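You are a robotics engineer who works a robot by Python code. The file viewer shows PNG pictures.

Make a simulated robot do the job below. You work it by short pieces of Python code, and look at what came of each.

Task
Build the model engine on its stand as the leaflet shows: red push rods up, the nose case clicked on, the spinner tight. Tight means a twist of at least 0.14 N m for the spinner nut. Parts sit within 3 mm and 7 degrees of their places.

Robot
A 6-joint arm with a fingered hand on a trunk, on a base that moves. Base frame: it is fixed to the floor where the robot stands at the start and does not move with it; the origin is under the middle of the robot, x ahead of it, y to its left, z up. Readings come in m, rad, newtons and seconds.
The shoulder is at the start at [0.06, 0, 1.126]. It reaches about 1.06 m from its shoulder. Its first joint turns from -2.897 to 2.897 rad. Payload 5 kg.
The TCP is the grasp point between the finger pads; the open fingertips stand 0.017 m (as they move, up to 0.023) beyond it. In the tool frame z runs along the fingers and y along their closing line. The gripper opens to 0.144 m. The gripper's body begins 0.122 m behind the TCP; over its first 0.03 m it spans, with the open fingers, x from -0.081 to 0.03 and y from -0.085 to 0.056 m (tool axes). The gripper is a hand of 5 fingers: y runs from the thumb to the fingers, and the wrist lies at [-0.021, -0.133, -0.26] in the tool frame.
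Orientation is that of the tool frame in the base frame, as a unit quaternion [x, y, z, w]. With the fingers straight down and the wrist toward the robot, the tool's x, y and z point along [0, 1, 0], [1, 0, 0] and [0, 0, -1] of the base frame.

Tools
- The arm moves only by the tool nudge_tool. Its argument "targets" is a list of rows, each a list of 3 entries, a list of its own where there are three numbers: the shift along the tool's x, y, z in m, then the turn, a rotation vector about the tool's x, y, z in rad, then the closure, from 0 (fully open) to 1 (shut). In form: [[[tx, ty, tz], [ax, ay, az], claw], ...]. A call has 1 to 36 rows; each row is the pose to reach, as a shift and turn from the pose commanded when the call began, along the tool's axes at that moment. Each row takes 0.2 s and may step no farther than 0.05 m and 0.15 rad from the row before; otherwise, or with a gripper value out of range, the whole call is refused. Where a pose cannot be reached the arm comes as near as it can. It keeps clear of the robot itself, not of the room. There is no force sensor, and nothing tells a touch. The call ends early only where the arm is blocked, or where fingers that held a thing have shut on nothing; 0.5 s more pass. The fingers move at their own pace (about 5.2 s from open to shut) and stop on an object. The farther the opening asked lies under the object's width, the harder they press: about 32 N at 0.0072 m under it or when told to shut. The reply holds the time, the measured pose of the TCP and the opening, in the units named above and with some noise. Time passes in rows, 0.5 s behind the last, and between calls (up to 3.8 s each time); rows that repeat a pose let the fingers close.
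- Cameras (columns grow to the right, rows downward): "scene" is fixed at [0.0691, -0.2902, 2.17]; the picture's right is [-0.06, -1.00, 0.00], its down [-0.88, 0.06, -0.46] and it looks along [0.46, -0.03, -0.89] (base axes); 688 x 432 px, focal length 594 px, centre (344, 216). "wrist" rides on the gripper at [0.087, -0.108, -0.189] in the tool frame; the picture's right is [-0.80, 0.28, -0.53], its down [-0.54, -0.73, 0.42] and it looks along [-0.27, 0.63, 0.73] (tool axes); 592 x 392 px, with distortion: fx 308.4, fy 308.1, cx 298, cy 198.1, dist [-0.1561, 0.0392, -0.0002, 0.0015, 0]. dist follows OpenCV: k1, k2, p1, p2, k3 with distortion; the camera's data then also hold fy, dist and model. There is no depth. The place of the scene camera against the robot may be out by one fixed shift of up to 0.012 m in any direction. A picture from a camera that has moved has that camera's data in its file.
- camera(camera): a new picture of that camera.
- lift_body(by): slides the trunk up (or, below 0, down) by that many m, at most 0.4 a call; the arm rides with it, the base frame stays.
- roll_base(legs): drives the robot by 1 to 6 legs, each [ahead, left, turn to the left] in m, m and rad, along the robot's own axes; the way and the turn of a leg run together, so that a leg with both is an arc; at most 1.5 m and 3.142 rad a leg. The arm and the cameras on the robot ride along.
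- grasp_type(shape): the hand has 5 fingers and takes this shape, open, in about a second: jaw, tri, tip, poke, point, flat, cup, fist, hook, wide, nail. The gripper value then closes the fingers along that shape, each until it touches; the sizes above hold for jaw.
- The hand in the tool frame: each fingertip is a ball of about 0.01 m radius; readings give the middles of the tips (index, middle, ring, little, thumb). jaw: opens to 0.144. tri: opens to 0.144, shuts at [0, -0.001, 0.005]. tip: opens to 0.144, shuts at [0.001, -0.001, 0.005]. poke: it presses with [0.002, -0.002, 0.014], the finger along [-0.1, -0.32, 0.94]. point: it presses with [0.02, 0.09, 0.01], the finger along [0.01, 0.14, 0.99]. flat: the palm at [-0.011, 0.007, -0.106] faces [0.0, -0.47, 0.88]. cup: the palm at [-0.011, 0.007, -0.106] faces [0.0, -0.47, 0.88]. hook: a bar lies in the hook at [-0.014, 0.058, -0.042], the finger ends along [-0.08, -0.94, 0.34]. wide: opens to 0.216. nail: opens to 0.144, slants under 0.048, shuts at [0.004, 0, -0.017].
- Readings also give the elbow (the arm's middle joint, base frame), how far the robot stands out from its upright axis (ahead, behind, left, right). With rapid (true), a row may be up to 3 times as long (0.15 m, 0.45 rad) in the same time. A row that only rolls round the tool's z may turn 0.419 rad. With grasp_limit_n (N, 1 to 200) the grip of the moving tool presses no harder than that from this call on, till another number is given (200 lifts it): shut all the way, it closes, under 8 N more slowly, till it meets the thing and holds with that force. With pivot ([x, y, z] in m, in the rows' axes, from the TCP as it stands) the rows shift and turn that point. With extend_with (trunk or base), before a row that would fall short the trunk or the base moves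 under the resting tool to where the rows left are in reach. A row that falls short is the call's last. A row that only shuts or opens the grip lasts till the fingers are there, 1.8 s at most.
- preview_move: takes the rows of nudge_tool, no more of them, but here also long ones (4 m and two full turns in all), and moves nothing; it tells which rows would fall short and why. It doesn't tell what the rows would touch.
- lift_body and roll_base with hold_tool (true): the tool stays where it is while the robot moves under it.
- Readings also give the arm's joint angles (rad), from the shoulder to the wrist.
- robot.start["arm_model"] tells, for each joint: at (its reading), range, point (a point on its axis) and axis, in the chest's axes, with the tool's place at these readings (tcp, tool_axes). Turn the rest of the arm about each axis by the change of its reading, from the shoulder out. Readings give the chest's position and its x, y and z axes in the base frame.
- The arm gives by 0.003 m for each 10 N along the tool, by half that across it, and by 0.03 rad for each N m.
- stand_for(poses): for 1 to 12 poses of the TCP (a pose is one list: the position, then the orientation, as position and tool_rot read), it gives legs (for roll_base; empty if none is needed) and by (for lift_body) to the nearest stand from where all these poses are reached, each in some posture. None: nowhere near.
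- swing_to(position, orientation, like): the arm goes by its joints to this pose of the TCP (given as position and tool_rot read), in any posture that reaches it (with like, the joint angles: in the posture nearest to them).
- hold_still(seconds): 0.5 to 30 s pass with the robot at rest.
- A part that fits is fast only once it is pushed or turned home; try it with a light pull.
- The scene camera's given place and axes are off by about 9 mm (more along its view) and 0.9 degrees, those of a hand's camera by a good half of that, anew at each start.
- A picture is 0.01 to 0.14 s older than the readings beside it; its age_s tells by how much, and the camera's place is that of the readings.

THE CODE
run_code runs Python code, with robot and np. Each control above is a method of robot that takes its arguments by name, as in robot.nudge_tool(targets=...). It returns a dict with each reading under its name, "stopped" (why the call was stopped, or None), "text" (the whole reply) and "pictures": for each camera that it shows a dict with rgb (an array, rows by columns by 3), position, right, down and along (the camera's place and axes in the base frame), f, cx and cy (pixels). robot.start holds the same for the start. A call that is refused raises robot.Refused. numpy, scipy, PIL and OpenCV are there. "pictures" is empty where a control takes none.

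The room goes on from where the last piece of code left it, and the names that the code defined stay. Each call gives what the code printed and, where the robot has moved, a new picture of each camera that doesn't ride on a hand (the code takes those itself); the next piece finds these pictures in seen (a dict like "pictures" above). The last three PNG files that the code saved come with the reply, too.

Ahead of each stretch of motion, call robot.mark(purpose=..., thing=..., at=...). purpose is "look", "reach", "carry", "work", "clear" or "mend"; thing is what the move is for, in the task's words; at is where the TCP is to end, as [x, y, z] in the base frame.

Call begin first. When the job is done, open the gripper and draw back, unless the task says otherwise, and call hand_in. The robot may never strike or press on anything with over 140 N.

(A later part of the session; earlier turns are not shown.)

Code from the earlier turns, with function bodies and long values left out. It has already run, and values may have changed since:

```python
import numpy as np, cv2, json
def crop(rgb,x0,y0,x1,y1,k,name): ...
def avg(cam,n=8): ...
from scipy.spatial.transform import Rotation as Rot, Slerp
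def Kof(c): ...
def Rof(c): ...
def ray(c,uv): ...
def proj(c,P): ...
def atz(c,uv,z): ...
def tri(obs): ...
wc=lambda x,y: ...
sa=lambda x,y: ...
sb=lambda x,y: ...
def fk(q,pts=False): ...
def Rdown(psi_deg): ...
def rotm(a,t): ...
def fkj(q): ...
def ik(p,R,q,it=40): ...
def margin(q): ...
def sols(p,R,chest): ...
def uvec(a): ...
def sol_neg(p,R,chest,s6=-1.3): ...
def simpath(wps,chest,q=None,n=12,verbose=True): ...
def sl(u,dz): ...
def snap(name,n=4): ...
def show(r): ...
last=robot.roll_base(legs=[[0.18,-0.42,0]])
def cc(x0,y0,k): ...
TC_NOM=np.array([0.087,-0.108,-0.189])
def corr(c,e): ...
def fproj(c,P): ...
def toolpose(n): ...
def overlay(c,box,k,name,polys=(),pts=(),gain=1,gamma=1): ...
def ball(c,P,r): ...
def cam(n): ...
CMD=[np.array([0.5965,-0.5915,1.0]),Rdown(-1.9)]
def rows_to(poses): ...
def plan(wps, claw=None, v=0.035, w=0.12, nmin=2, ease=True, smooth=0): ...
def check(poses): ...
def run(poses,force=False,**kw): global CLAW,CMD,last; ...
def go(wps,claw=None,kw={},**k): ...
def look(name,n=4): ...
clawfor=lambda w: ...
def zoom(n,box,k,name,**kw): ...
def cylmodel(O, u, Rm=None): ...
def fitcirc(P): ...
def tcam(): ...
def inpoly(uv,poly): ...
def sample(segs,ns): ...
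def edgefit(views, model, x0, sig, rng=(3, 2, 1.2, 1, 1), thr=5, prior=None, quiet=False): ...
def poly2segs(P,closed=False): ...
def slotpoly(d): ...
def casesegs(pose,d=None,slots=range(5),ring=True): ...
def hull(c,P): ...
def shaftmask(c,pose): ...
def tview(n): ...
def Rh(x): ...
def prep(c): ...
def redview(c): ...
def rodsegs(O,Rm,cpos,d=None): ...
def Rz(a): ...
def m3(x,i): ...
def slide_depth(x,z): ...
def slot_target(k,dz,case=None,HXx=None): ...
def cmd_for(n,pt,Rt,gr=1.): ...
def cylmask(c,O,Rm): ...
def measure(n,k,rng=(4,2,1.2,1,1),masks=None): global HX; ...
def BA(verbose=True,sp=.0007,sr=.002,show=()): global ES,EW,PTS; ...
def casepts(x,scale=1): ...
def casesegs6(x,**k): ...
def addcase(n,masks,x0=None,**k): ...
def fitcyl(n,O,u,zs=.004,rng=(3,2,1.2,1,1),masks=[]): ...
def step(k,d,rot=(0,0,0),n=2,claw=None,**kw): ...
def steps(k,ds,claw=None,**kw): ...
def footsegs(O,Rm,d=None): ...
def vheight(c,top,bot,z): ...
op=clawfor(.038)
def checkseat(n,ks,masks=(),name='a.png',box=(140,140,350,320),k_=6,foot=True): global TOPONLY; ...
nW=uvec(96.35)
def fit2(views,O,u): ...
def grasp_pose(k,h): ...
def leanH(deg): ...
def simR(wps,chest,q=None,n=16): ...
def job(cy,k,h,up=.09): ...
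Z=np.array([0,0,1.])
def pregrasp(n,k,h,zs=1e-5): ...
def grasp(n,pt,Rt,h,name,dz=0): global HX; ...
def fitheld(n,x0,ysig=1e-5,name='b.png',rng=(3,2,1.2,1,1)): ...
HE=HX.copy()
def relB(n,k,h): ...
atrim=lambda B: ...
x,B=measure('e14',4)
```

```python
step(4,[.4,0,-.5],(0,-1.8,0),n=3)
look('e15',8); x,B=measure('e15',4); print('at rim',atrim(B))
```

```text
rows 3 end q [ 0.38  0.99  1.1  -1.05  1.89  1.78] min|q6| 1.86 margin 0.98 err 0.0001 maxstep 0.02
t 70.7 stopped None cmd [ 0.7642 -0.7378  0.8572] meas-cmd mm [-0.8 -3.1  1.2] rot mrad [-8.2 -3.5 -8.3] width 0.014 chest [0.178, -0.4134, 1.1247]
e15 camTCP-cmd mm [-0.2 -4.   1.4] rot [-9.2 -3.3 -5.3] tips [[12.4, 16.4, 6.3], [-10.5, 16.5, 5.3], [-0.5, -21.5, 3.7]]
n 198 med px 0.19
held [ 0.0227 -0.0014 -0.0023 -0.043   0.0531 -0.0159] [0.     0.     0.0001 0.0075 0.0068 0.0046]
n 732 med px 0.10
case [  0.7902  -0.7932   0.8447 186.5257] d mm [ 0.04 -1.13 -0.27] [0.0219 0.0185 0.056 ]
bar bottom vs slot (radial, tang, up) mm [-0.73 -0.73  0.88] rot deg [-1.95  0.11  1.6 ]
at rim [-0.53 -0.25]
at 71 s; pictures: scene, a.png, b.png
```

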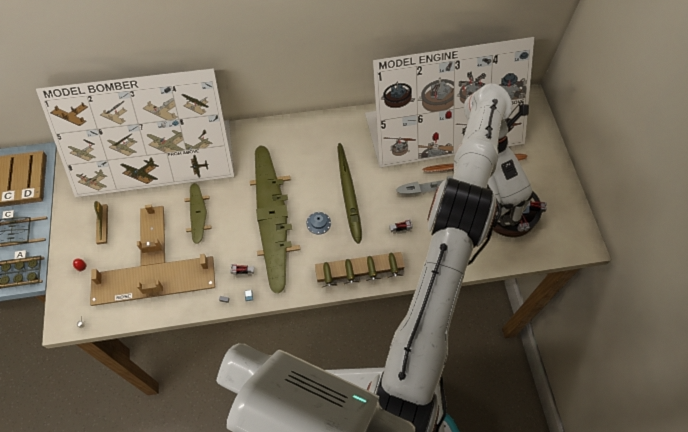

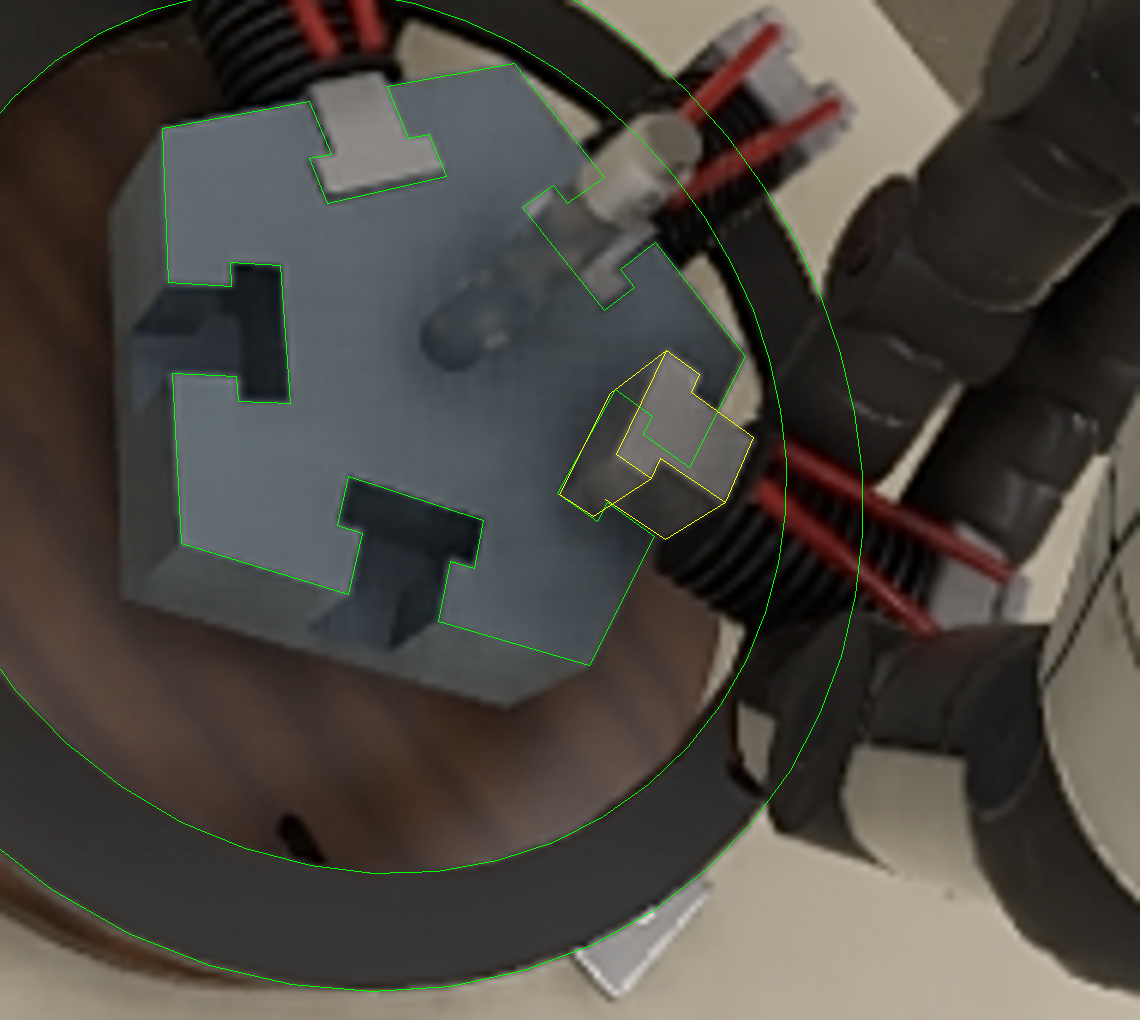

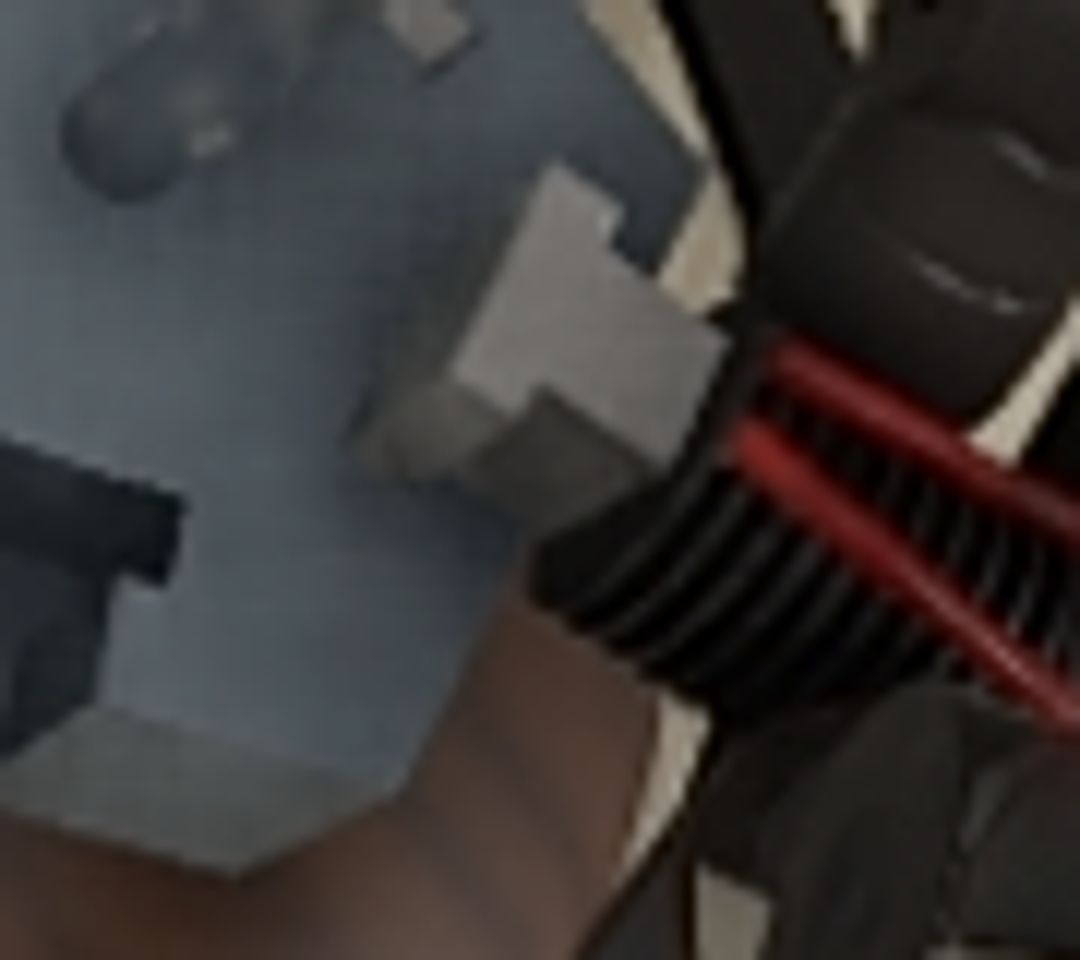

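```python
HE=np.array([.0226,-.0014,-.0014,-.0147,.06,-.0417]); relB('e15',4,HE); HX=HE.copy()
steps(4,[[.4,0,-.8],[.5,0,-1.8],[.5,0,-3]])
TOPONLY=True
look('e16',8); x,B=measure('e16',4); relB('e16',4,HE)
```

```text
with fixed grip [-0.68 -0.01  0.11]
rows 3 end q [ 0.38  0.99  1.1  -1.04  1.88  1.79] min|q6| 1.88 margin 0.97 err 0.0000 maxstep 0.01
t 71.5 stopped None cmd [ 0.764  -0.7373  0.8542] meas-cmd mm [-0.8 -3.6  3.7] rot mrad [-9.9 -2.5 -8.3] width 0.014 chest [0.1777, -0.4134, 1.1247]
e16 camTCP-cmd mm [-0.1 -4.4  3.8] rot [-9.2 -4.3 -5.7] tips [[12.4, 16.4, 6.3], [-10.5, 16.5, 5.3], [-0.5, -21.5, 3.7]]
n 171 med px 0.19
held [ 0.0226 -0.0014 -0.0029 -0.0691  0.0548 -0.026 ] [0.0001 0.     0.0001 0.0084 0.0056 0.0038]
n 732 med px 0.10
case [  0.7901  -0.7934   0.8451 186.4319] d mm [-0.14 -1.32  0.08] [0.0218 0.0184 0.0544]
bar bottom vs slot (radial, tang, up) mm [-0.43 -1.1   0.57] rot deg [-3.48  0.2   1.06]
with fixed grip [-0.5  -0.14 -0.86]
at 72 s; pictures: scene, a.png, b.png
```

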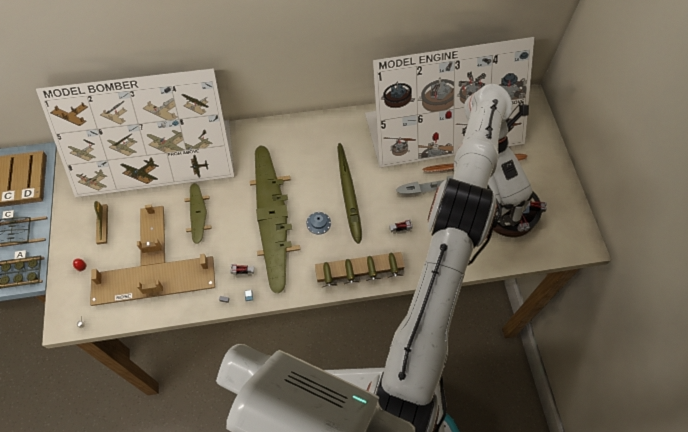

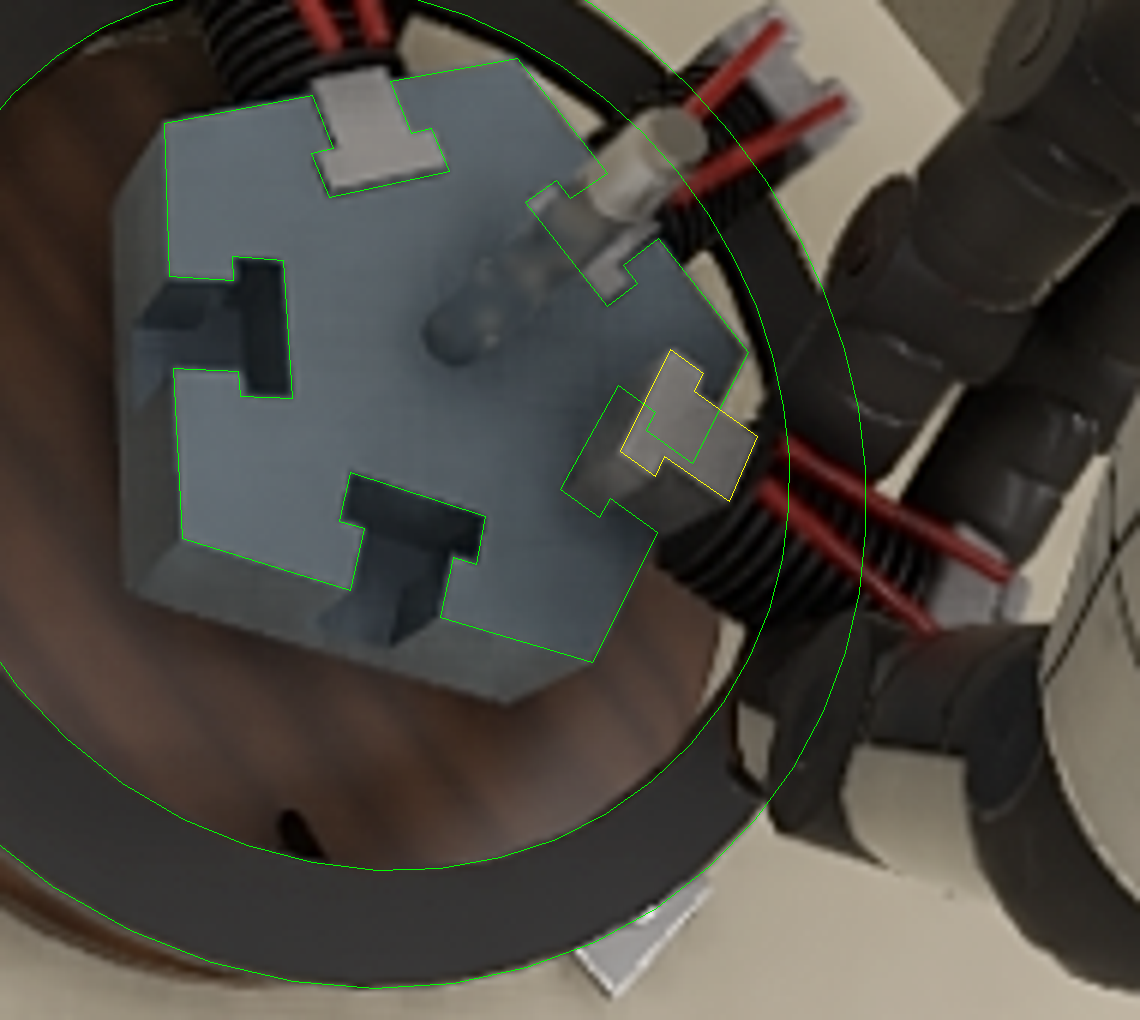

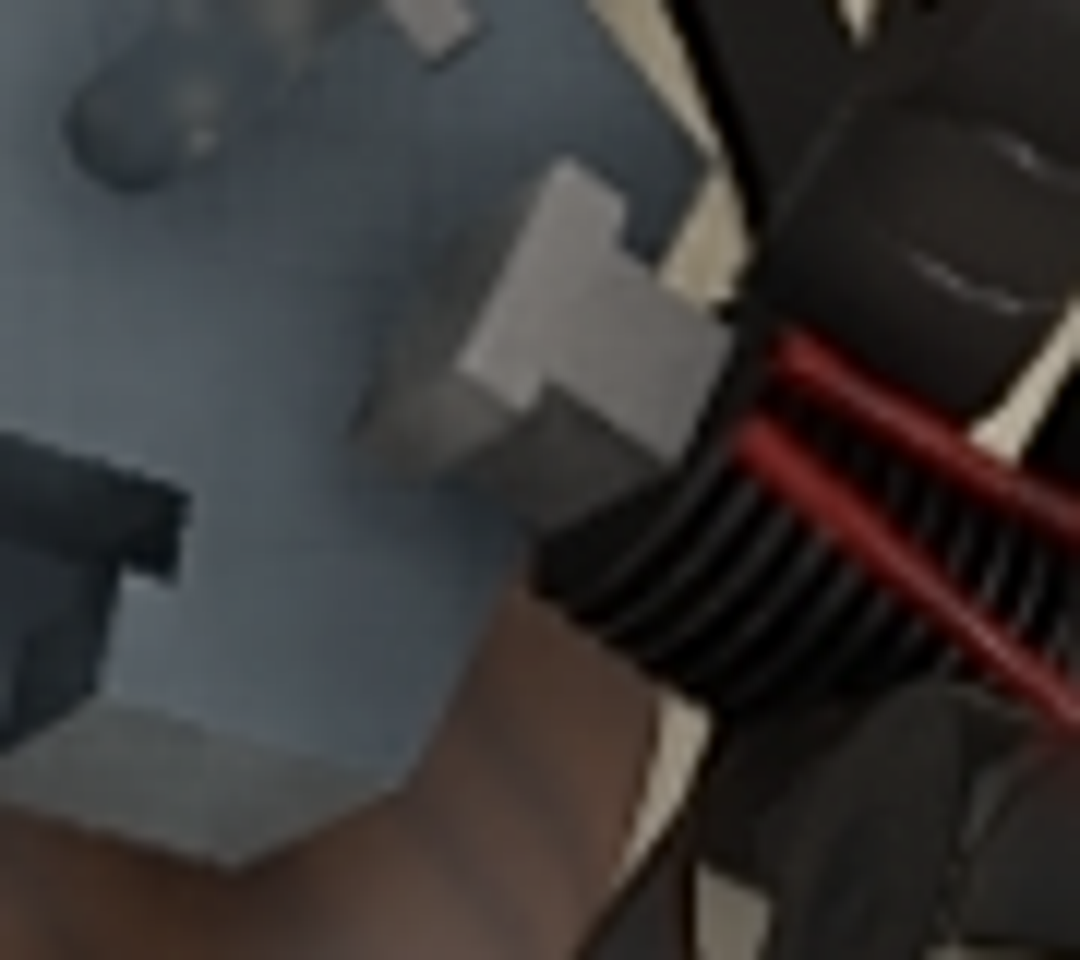

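```python
steps(4,[[.5,.1,.8],[1.0,.2,1.0]])
HX=HE.copy()
look('e17',8); x,B=measure('e17',4); relB('e17',4,HE)
```

```text
rows 2 end q [ 0.38  0.99  1.11 -1.04  1.88  1.79] min|q6| 1.88 margin 0.98 err 0.0000 maxstep 0.01
t 72.1 stopped None cmd [ 0.7634 -0.7365  0.8552] meas-cmd mm [-0.  -3.9  3. ] rot mrad [-10.9  -4.2  -8.3] width 0.014 chest [0.1778, -0.4137, 1.1247]
e17 camTCP-cmd mm [ 0.1 -4.6  4. ] rot [-10.5  -2.6  -6.6] tips [[12.4, 16.4, 6.3], [-10.5, 16.5, 5.3], [-0.4, -20.0, 4.6]]
n 177 med px 0.18
held [ 0.0226 -0.0014 -0.003  -0.0514  0.062  -0.0246] [0.0001 0.     0.0001 0.0092 0.0056 0.0038]
n 732 med px 0.10
case [  0.7896  -0.793    0.8463 186.3289] d mm [-0.57 -0.92  1.35] [0.0218 0.0184 0.0539]
bar bottom vs slot (radial, tang, up) mm [-0.48 -0.91  0.72] rot deg [-2.36  0.66  1.22]
with fixed grip [-0.36 -0.17 -0.93]
at 72 s; pictures: scene, a.png, b.png
```

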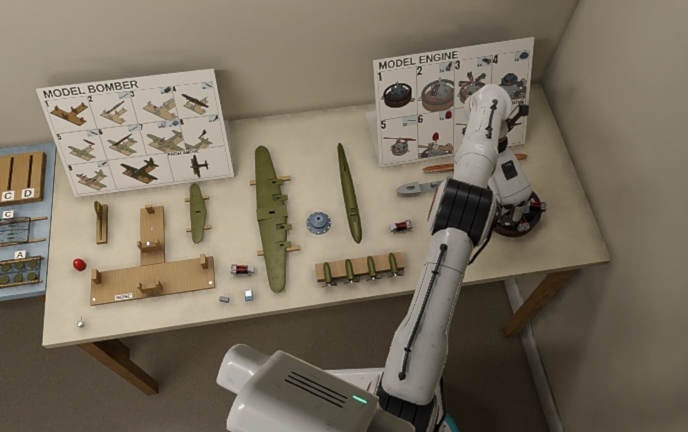

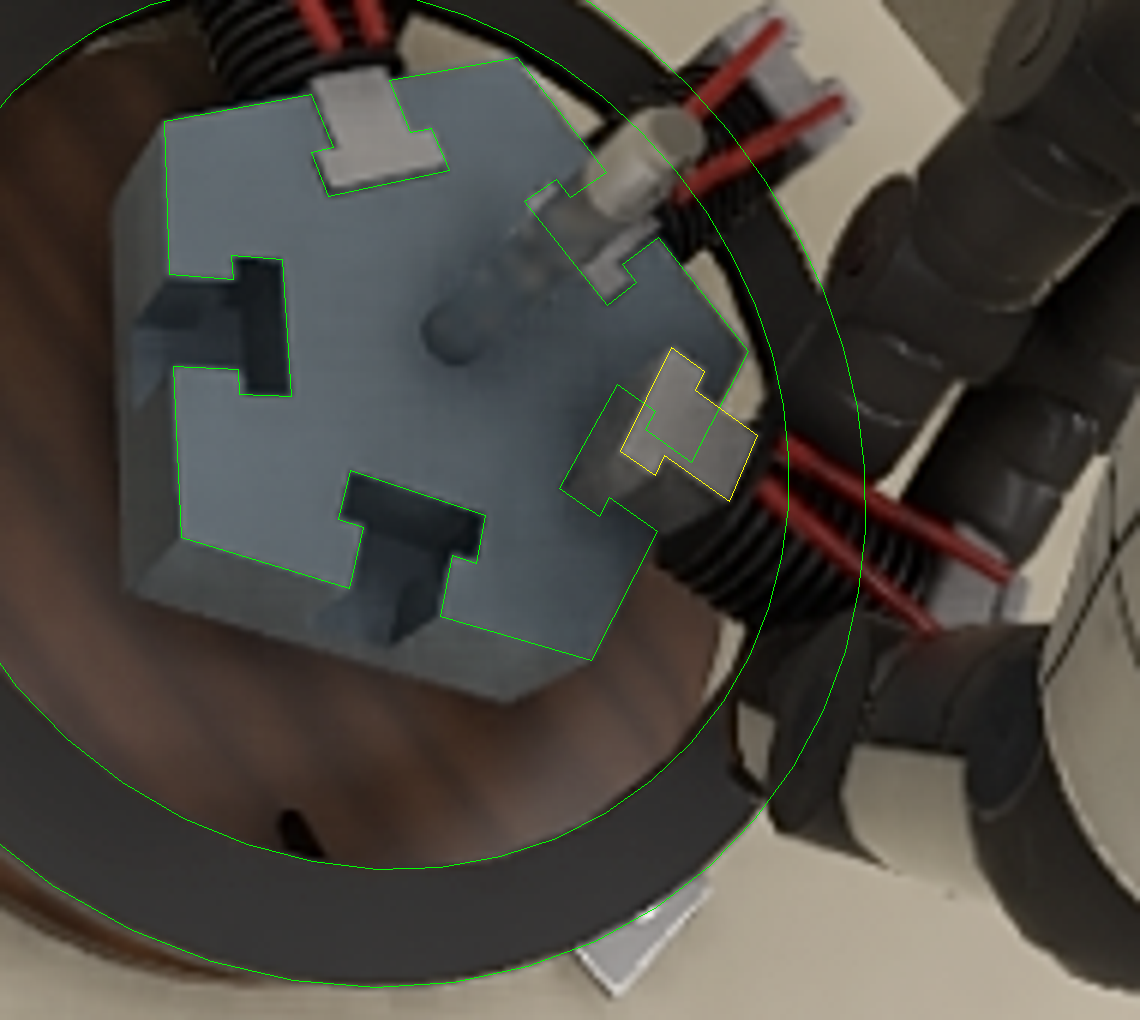

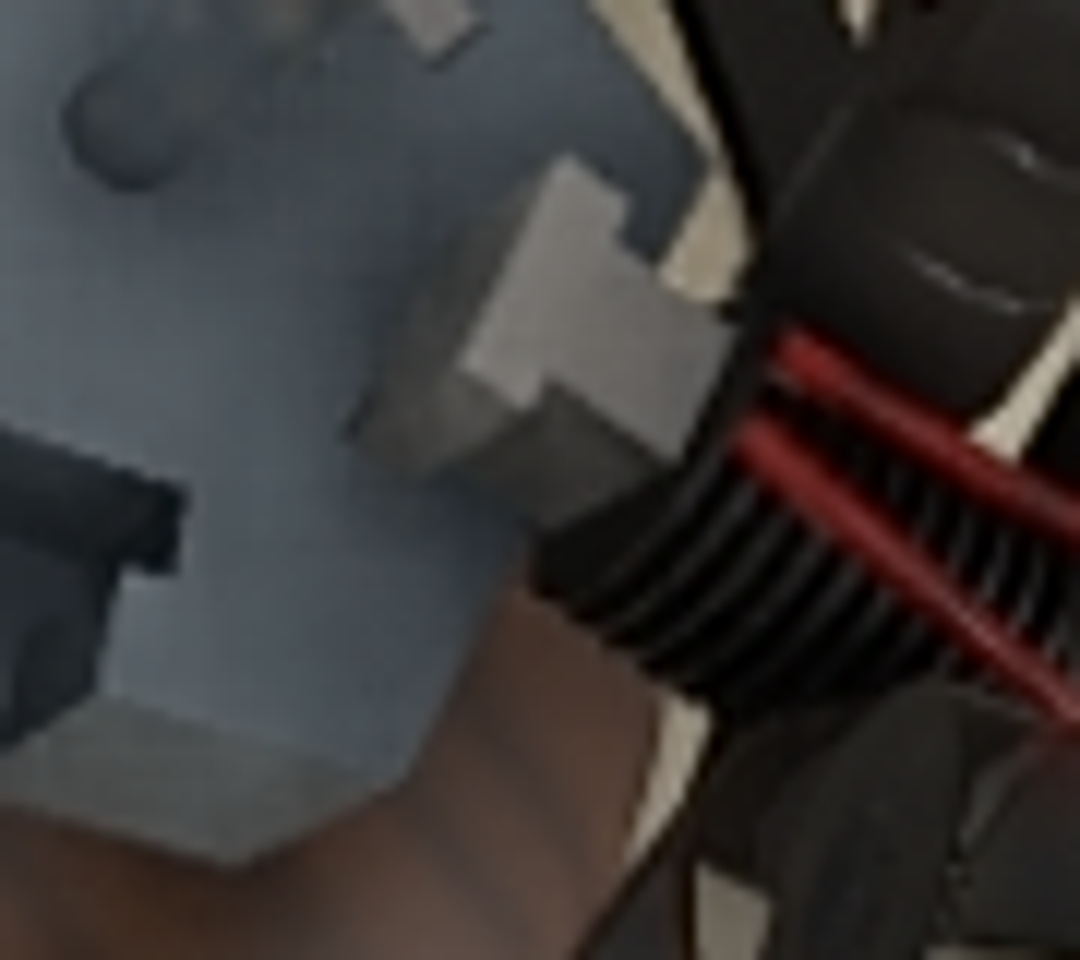

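```python
step(4,[1.1,.2,.3],(0,0,-.7),n=3)
HX=HE.copy()
look('e18',8); x,B=measure('e18',4); relB('e18',4,HE)
```

```text
rows 3 end q [ 0.38  0.99  1.1  -1.04  1.89  1.79] min|q6| 1.88 margin 0.97 err 0.0000 maxstep 0.01
t 72.8 stopped None cmd [ 0.7632 -0.7354  0.8555] meas-cmd mm [-0.6 -4.3  0.4] rot mrad [-4.8 -5.5  1. ] width 0.0139 chest [0.1787, -0.4129, 1.126]
e18 camTCP-cmd mm [ 1.2 -5.4 -0.3] rot [-5.6 -4.7  2.6] tips [[13.0, 16.7, 6.4], [-12.4, 16.5, 7.5], [1.1, -21.6, 4.7]]
n 185 med px 0.27
held [ 0.0233 -0.0014 -0.0014  0.0509  0.0456 -0.0252] [0.0001 0.     0.0001 0.0107 0.0067 0.0041]
n 732 med px 0.10
case [  0.7912  -0.7934   0.8443 186.312 ] d mm [ 0.99 -1.28 -0.72] [0.0211 0.018  0.0539]
bar bottom vs slot (radial, tang, up) mm [ 0.13  0.98 -3.21] rot deg [ 3.29 -0.36  1.18]
with fixed grip [ 0.64  0.3  -2.99]
at 73 s; pictures: scene, a.png, b.png
```

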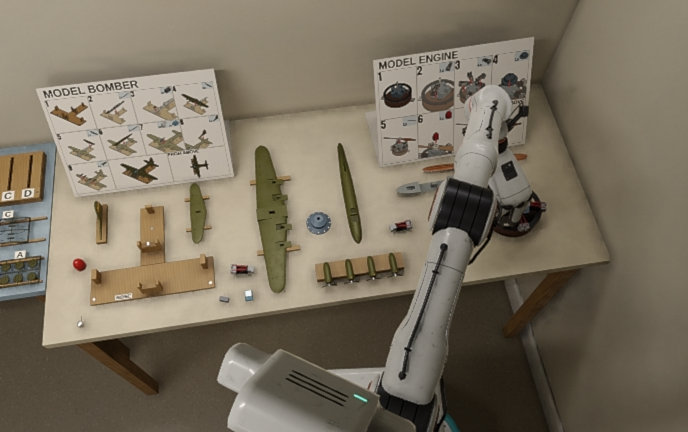

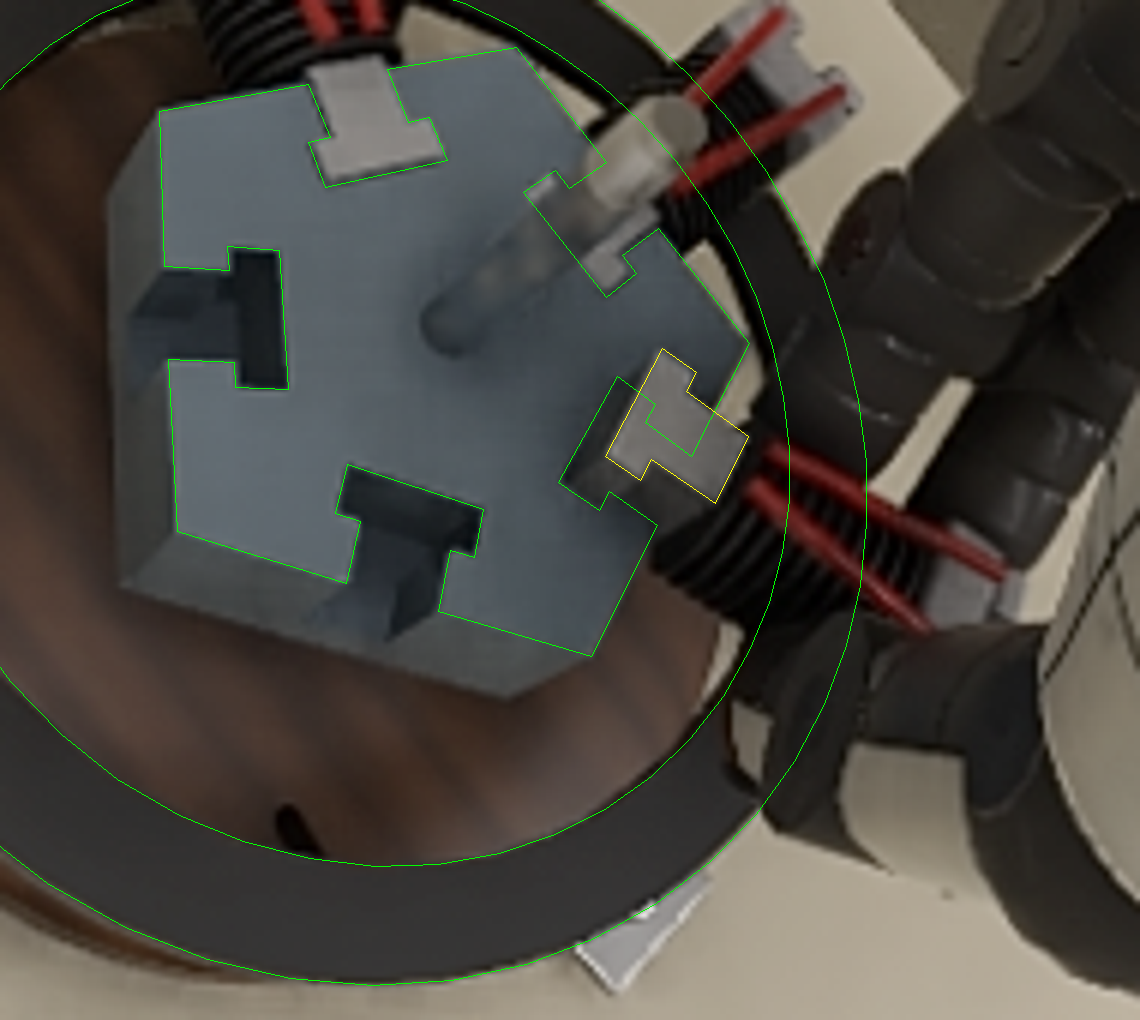

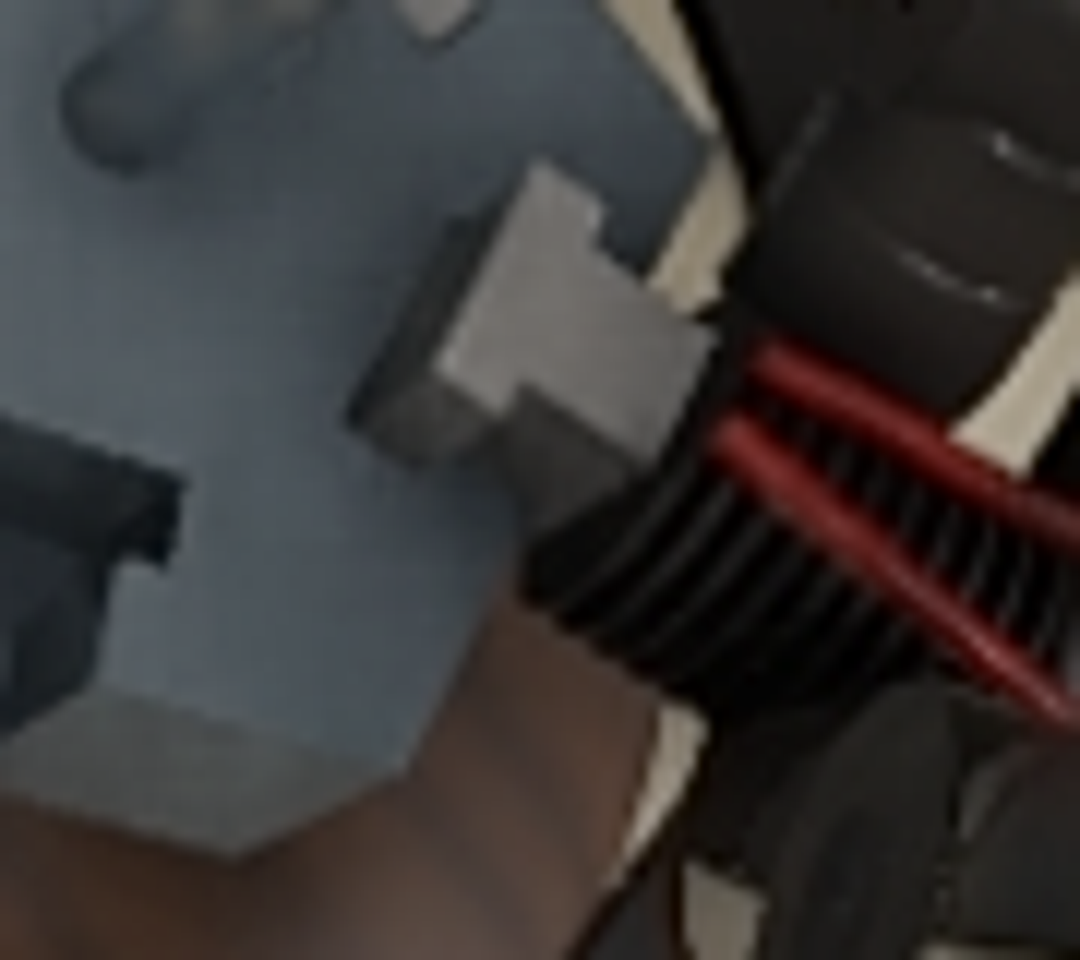

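```python
steps(4,[[-.5,0,-2],[-.8,0,-5],[-.8,0,-8],[-.8,0,-10.5],[-.8,0,-12.8]])
HX=HE.copy()
look('e19',8); x,B=measure('e19',4); relB('e19',4,HE)
```

```text
rows 5 end q [ 0.38  1.01  1.1  -1.03  1.86  1.81] min|q6| 1.86 margin 0.98 err 0.0000 maxstep 0.01
t 74.2 stopped None cmd [ 0.7635 -0.7361  0.8427] meas-cmd mm [-1.4 -4.2  2.4] rot mrad [-8.3 -3.4 -0.6] width 0.0139 chest [0.1784, -0.4125, 1.1261]
e19 camTCP-cmd mm [-0.4 -4.5  1.7] rot [-5.4 -2.2 -0.4] tips [[13.0, 16.7, 6.4], [-13.6, 16.5, 6.3], [0.2, -21.8, 3.8]]
n 174 med px 0.29
held [ 0.0227 -0.0014 -0.0012  0.0473  0.0528 -0.0132] [0.0001 0.     0.0001 0.0106 0.0062 0.0042]
n 723 med px 0.18
case [  0.7899  -0.793    0.8451 186.3794] d mm [-0.26 -0.94  0.06] [0.021  0.019  0.0528]
bar bottom vs slot (radial, tang, up) mm [  0.47   0.97 -14.8 ] rot deg [ 3.19 -0.03  1.62]
with fixed grip [  0.47   0.47 -14.55]
at 74 s; pictures: scene, a.png, b.png
```

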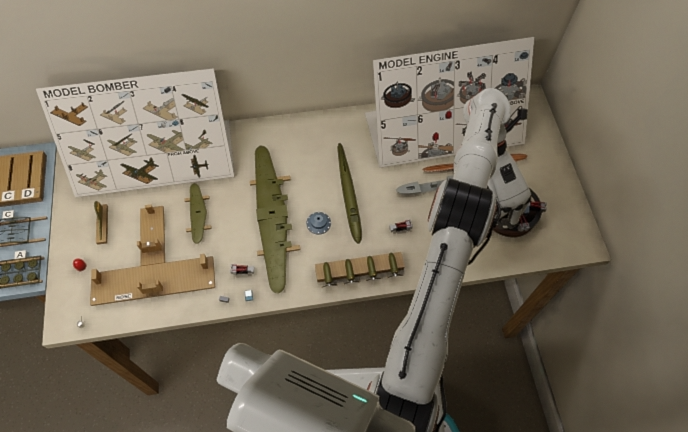

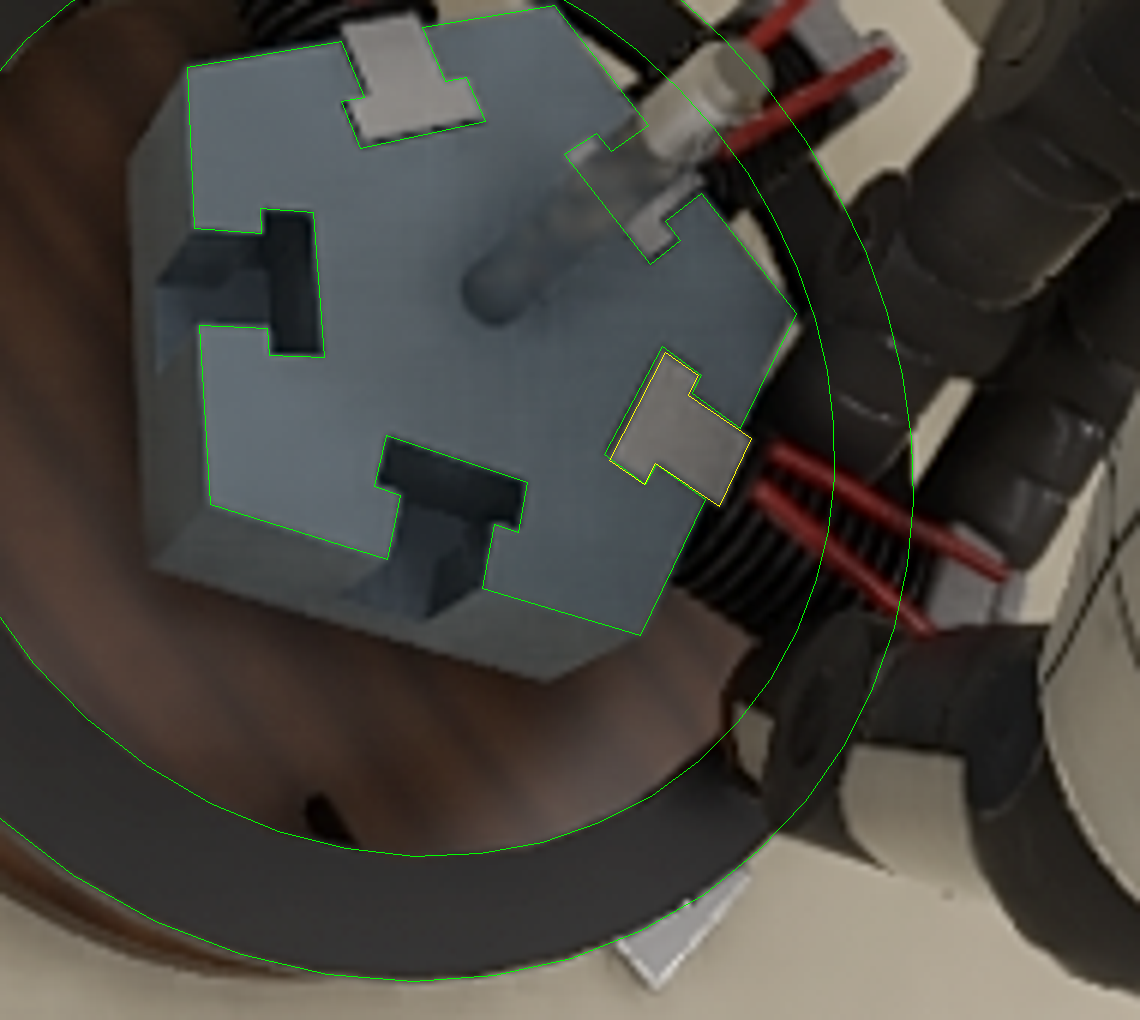

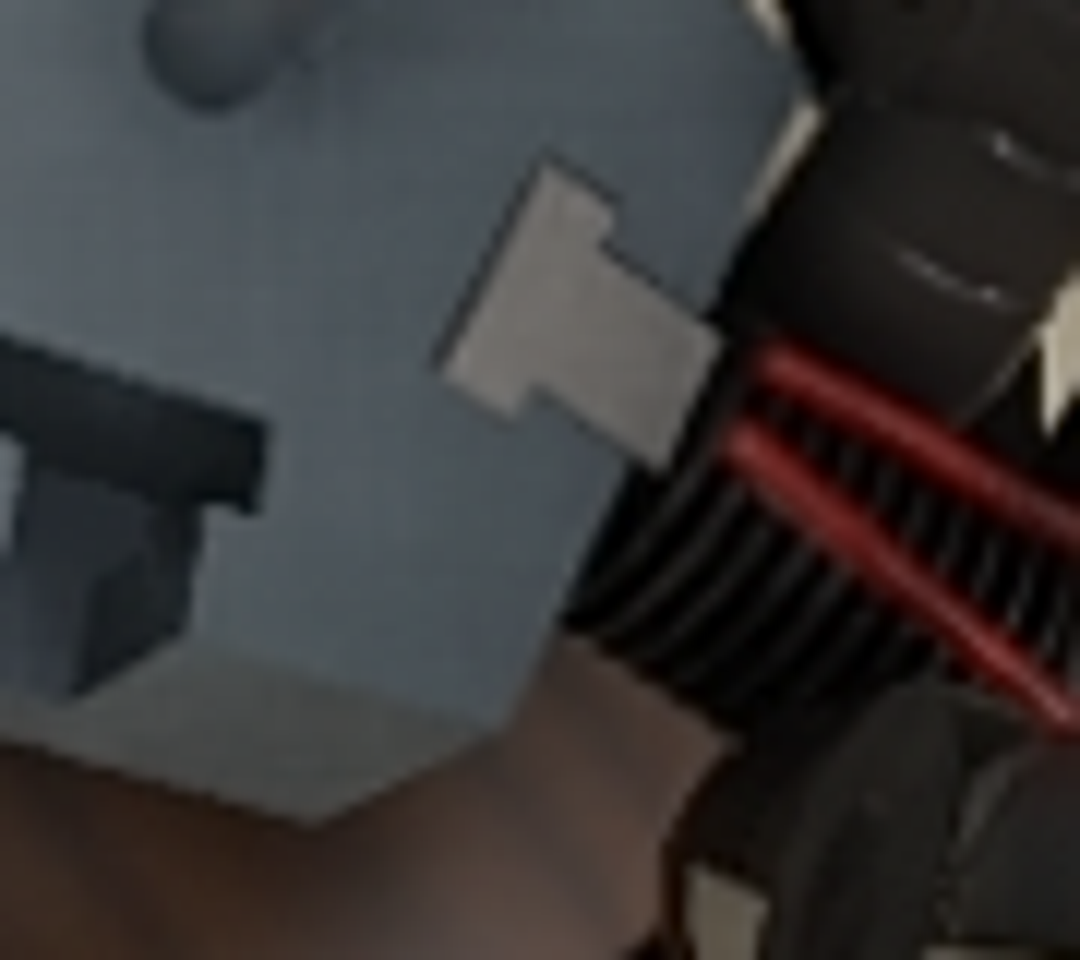

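```python
TOPONLY=False; FILLED=[0,1,4]
ch=np.array(last['chest position'])
HL=leanH(11); g,Rg=grasp_pose('A',HL); print(HL,g)
pup=CMD[0]+[0,.005,.085]; qa,_=ik(pup-ch,CMD[1],np.array(last['joint angles']))
ps_=g+[0,0,.085]; Rs_=Rz(14)@Rg
qb=sol_neg(ps_,Rs_,ch); print(qa,qb)
for t in np.linspace(0,1,11):
    p,R,_,js=fkj(qa*(1-t)+qb*t); print(np.round(p+ch,3),'cam',np.round(p+ch+R@TC_NOM,3),'z',np.round(R[:,2],2))
s,Rs=slot_target(2,0,HXx=HL); print('wrist wall',(s+Rs@[-.0213,-.1333,-.26])@nW)
simR([('sw',ps_,Rs_),('Ah',g+.03*Z,Rg),('A',g,Rg),('Ah',g+.03*Z,Rg),('mid',np.array([.80,-.62,.93]),Rz(25)@Rg),('k2h',s+.07*Z,Rs),('k2',s-.015*Z,Rs)],ch,qb)
```

```text
[ 0.0229 -0.001  -0.0045  0.      0.192   0.    ] [ 0.7611 -0.5076  0.7995]
[ 0.3764  0.8906  0.      1.0966 -1.1128  2.0286  1.678 ] [ 0.3088  0.2838  0.      2.2357 -1.5136 -0.3361  0.9864]
[ 0.763 -0.731  0.928] cam [ 0.905 -0.77   1.11 ] z [-0.03  0.05 -1.  ]
[ 0.769 -0.761  0.929] cam [ 0.917 -0.75   1.11 ] z [-0.06  0.   -1.  ]
[ 0.78  -0.78   0.932] cam [ 0.923 -0.72   1.108] z [-0.08 -0.04 -1.  ]
[ 0.795 -0.787  0.933] cam [ 0.919 -0.683  1.102] z [-0.09 -0.09 -0.99]
[ 0.811 -0.781  0.932] cam [ 0.905 -0.641  1.095] z [-0.1  -0.13 -0.99]
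[ 0.825 -0.762  0.928] cam [ 0.879 -0.597  1.086] z [-0.1  -0.18 -0.98]
[ 0.834 -0.73   0.922] cam [ 0.842 -0.554  1.076] z [-0.09 -0.21 -0.97]
[ 0.834 -0.686  0.913] cam [ 0.794 -0.515  1.068] z [-0.06 -0.24 -0.97]
[ 0.823 -0.633  0.902] cam [ 0.738 -0.482  1.061] z [-0.02 -0.24 -0.97]
[ 0.799 -0.572  0.892] cam [ 0.677 -0.457  1.056] z [ 0.03 -0.22 -0.97]
[ 0.761 -0.508  0.884] cam [ 0.613 -0.44   1.053] z [ 0.08 -0.17 -0.98]
wrist wall -0.9995240387073162
  start [ 0.31  0.28  2.24 -1.51 -0.34  0.99]
  Ah       [ 0.23  0.4   2.27 -0.41 -0.25  0.09] min|q6| 0.24 margin 0.30 err 0.000
  A        [ 0.23  0.48  2.25 -0.28 -0.32 -0.  ] min|q6| 0.25 margin 0.30 err 0.000
  Ah       [ 0.23  0.4   2.27 -0.41 -0.25  0.09] min|q6| 0.25 margin 0.30 err 0.000
  mid      [ 0.54  0.41  1.9  -1.97 -0.73  1.35] min|q6| 0.24 margin 0.30 err 0.000
  k2h      [ 0.78  1.01  0.88 -1.98 -1.59  1.51] min|q6| 0.73 margin 0.67 err 0.000
  k2       [ 0.78  1.12  0.89 -2.   -1.47  1.38] min|q6| 1.47 margin 0.84 err 0.000
at 74 s; pictures: none, as the robot has not moved
```

```python
robot.mark(purpose='clear',thing='third cylinder',at=[.76,-.60,.96])
P=[(CMD[0].copy(),CMD[1].copy(),op)]+plan([(CMD[0]+.045*Z,CMD[1]),([.76,-.69,.95],-135),([.76,-.58,.96],-85)],claw=op,smooth=1.2)
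run(P)
ps_=g+[0,0,.10]; qb=sol_neg(ps_,Rs_,ch); qa=np.array(last['joint angles'])
path=np.array([fkj(qa*(1-t)+qb*t)[0]+ch for t in np.linspace(0,1,11)]); print(path.min(0),path.max(0),qb)
assert path[:,2].min()>.88 and path[:,1].min()>-.68 and path[:,0].max()<.86
robot.mark(purpose='reach',thing='fourth cylinder',at=g.tolist())
last=robot.swing_to(position=ps_.tolist(),orientation=Rot.from_matrix(Rs_).as_quat().tolist(),like=qb.tolist()); show(last); CMD=[ps_.copy(),Rs_.copy()]
c=look('a0',6); pt,Rt=pregrasp('a0','A',HL)
```

```text
rows 15 end q [ 0.07  0.31  1.94 -1.12  1.11  1.62] min|q6| 1.11 margin 0.62 err 0.0002 maxstep 0.11
t 79.3 stopped None cmd [ 0.76 -0.58  0.96] meas-cmd mm [-0.8 -0.8 -0.1] rot mrad [ 1.8  4.1 -1.2] width 0.0375 chest [0.1783, -0.4124, 1.1254]
[ 0.7604 -0.5962  0.8995] [ 0.8093 -0.5076  0.961 ] [ 0.3088  0.249   0.      2.2328 -1.6375 -0.34    1.1179]
{'stopped': None, 'time_s': 82.4, 'position': [0.7612, -0.5081, 0.9009], 'tool_rot': [0.541, 0.835, -0.053, 0.08], 'gripper_width': 0.0375, 'joint angles': [0.304, 0.25, 0.0, 2.225, -1.672, -0.342, 1.152], 'robot x, y, heading': [0.175, -0.4111, -0.001], 'chest position': [0.1782, -0.4124, 1.1253]}
tips [[0.0131, 0.0289, 0.0052], [-0.0123, 0.0298, 0.0059], [-0.0361, -0.0093, -0.0798], [-0.0524, -0.0122, -0.0881], [0.0007, -0.0312, 0.0046]]
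a0 camTCP-cmd mm [1.6 0.3 0.7] rot [-2.2  1.2  4.6] tips [[13.1, 28.9, 5.2], [-12.3, 29.8, 5.9], [0.7, -31.2, 4.6]]
cyl [  0.7553  -0.4854   0.7995 -80.1255] free z [  0.7552  -0.4854   0.7997 -80.1332]
to go mm [  -2.4   -1.1 -100.7] deg [  0.12  -0.09 -14.3 ]
at 82 s; pictures: scene, a.png
```

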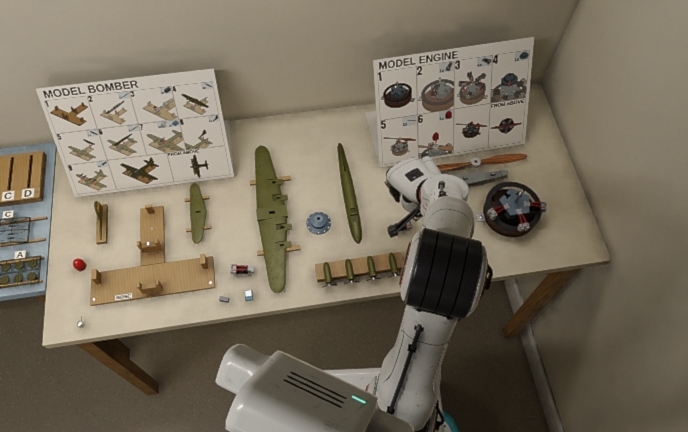

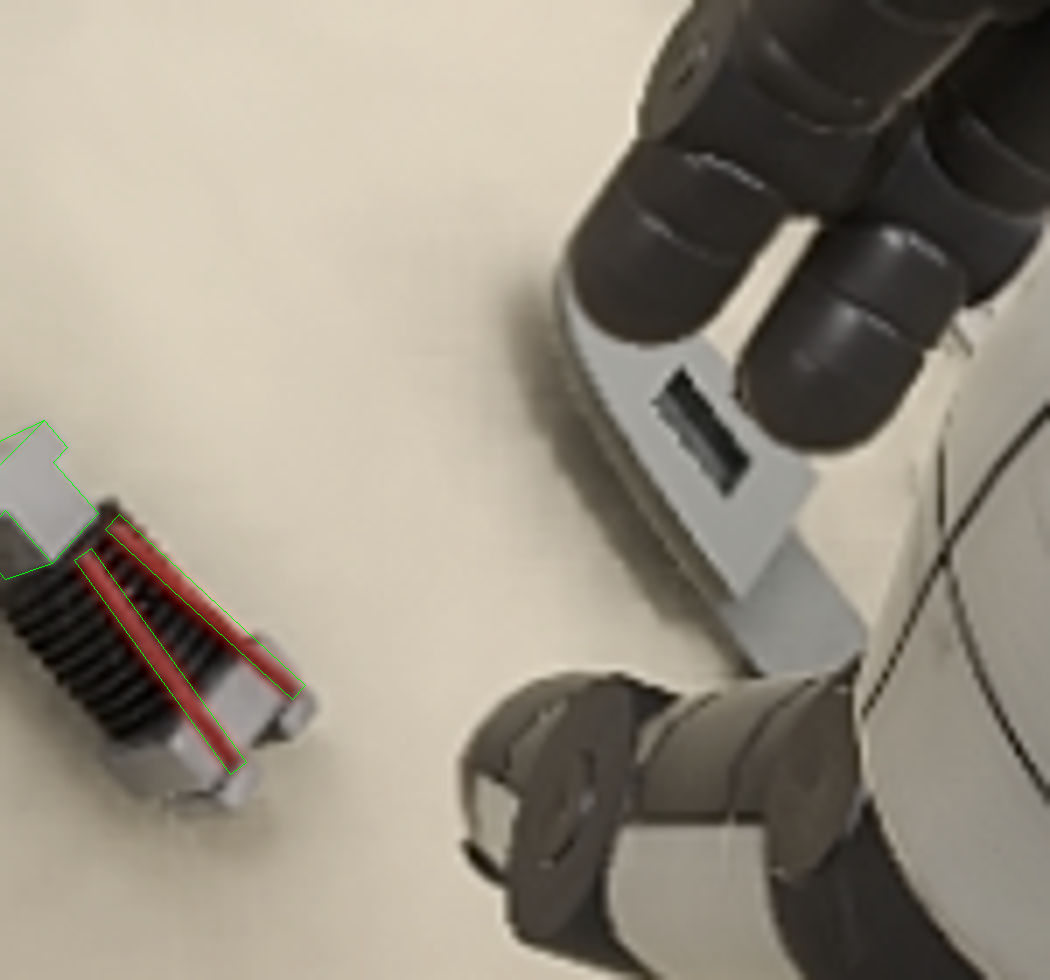

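```python
pc,Rc=cmd_for('a0',pt+.011*Z,Rt)
go([(pc+.03*Z,Rc),(pc,Rc)],v=.022,smooth=1)
c=look('a1',6); pt,Rt=pregrasp('a1','A',HL)
```

```text
rows 7 end q [ 0.23  0.45  2.27 -0.32 -0.3   0.02] min|q6| 0.22 margin 0.29 err 0.0001 maxstep 0.43
t 84.4 stopped None cmd [ 0.7588 -0.5086  0.8098] meas-cmd mm [-0.8  0.   0.3] rot mrad [-0.6  4.   2.8] width 0.0375 chest [0.1783, -0.4124, 1.1254]
a1 camTCP-cmd mm [ 1.8  0.7 -0.9] rot [-2.1  2.1  3.7] tips [[13.1, 28.9, 5.2], [-12.3, 29.8, 5.9], [0.7, -31.2, 4.6]]
cyl [  0.7552  -0.4857   0.7995 -80.4141] free z [  0.7545  -0.4853   0.8004 -80.4586]
to go mm [-0.5 -0.6 -9.4] deg [ 0.02 -0.02 -0.24]
at 84 s; pictures: scene, a.png
```

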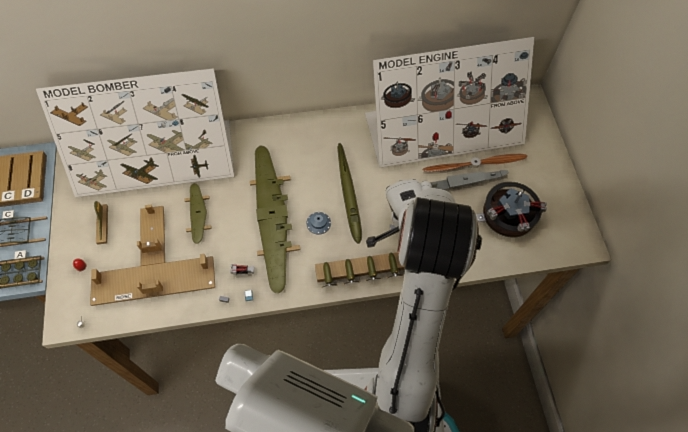

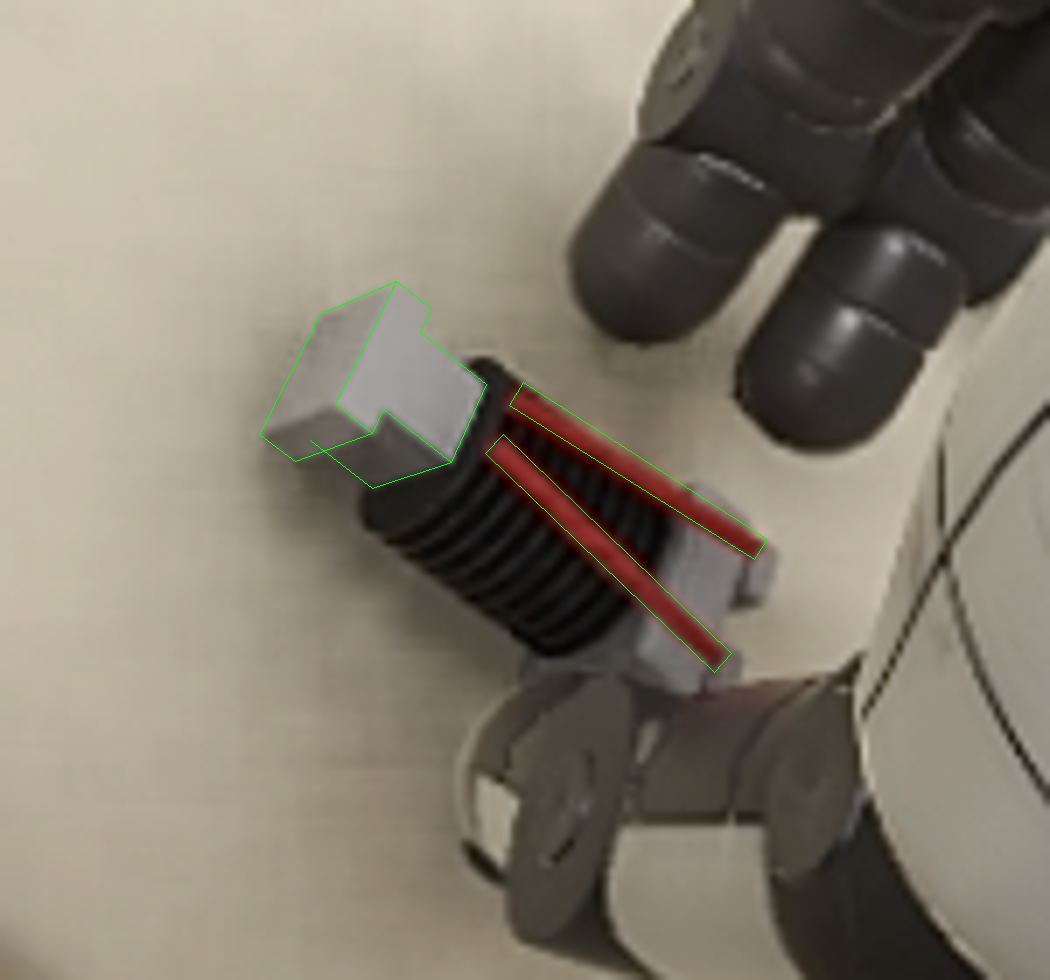

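```python
grasp('a1',pt,Rt,HL,'a2',dz=-.0015)
```

```text
rows 3 end q [ 0.23  0.48  2.26 -0.27 -0.33 -0.01] min|q6| 0.29 margin 0.30 err 0.0000 maxstep 0.03
t 86.8 stopped None cmd [ 0.7582 -0.5093  0.7989] meas-cmd mm [ 0.3 -0.   1.4] rot mrad [ 1.3 -3.2  0.5] width 0.0168 chest [0.1782, -0.4123, 1.1254]
a2 camTCP-cmd mm [1.3 0.1 1.3] rot [ 0.4 -3.8  1.5] tips [[12.4, 17.8, 5.9], [-11.8, 18.5, 6.4], [-0.2, -19.4, 3.5]]
n 265 med px 0.19
held [ 0.0233 -0.0011 -0.0054 -0.0156  0.185   0.0149] [0.0001 0.0002 0.0004 0.0059 0.0041 0.003 ]
n 265 med px 0.19
held [ 0.0233 -0.0012 -0.0055 -0.0197  0.1866  0.0142] [0.0001 0.0002 0.0004 0.0059 0.0041 0.003 ]
O [ 0.7543 -0.4857  0.8011]
at 87 s; pictures: scene, b.png
```

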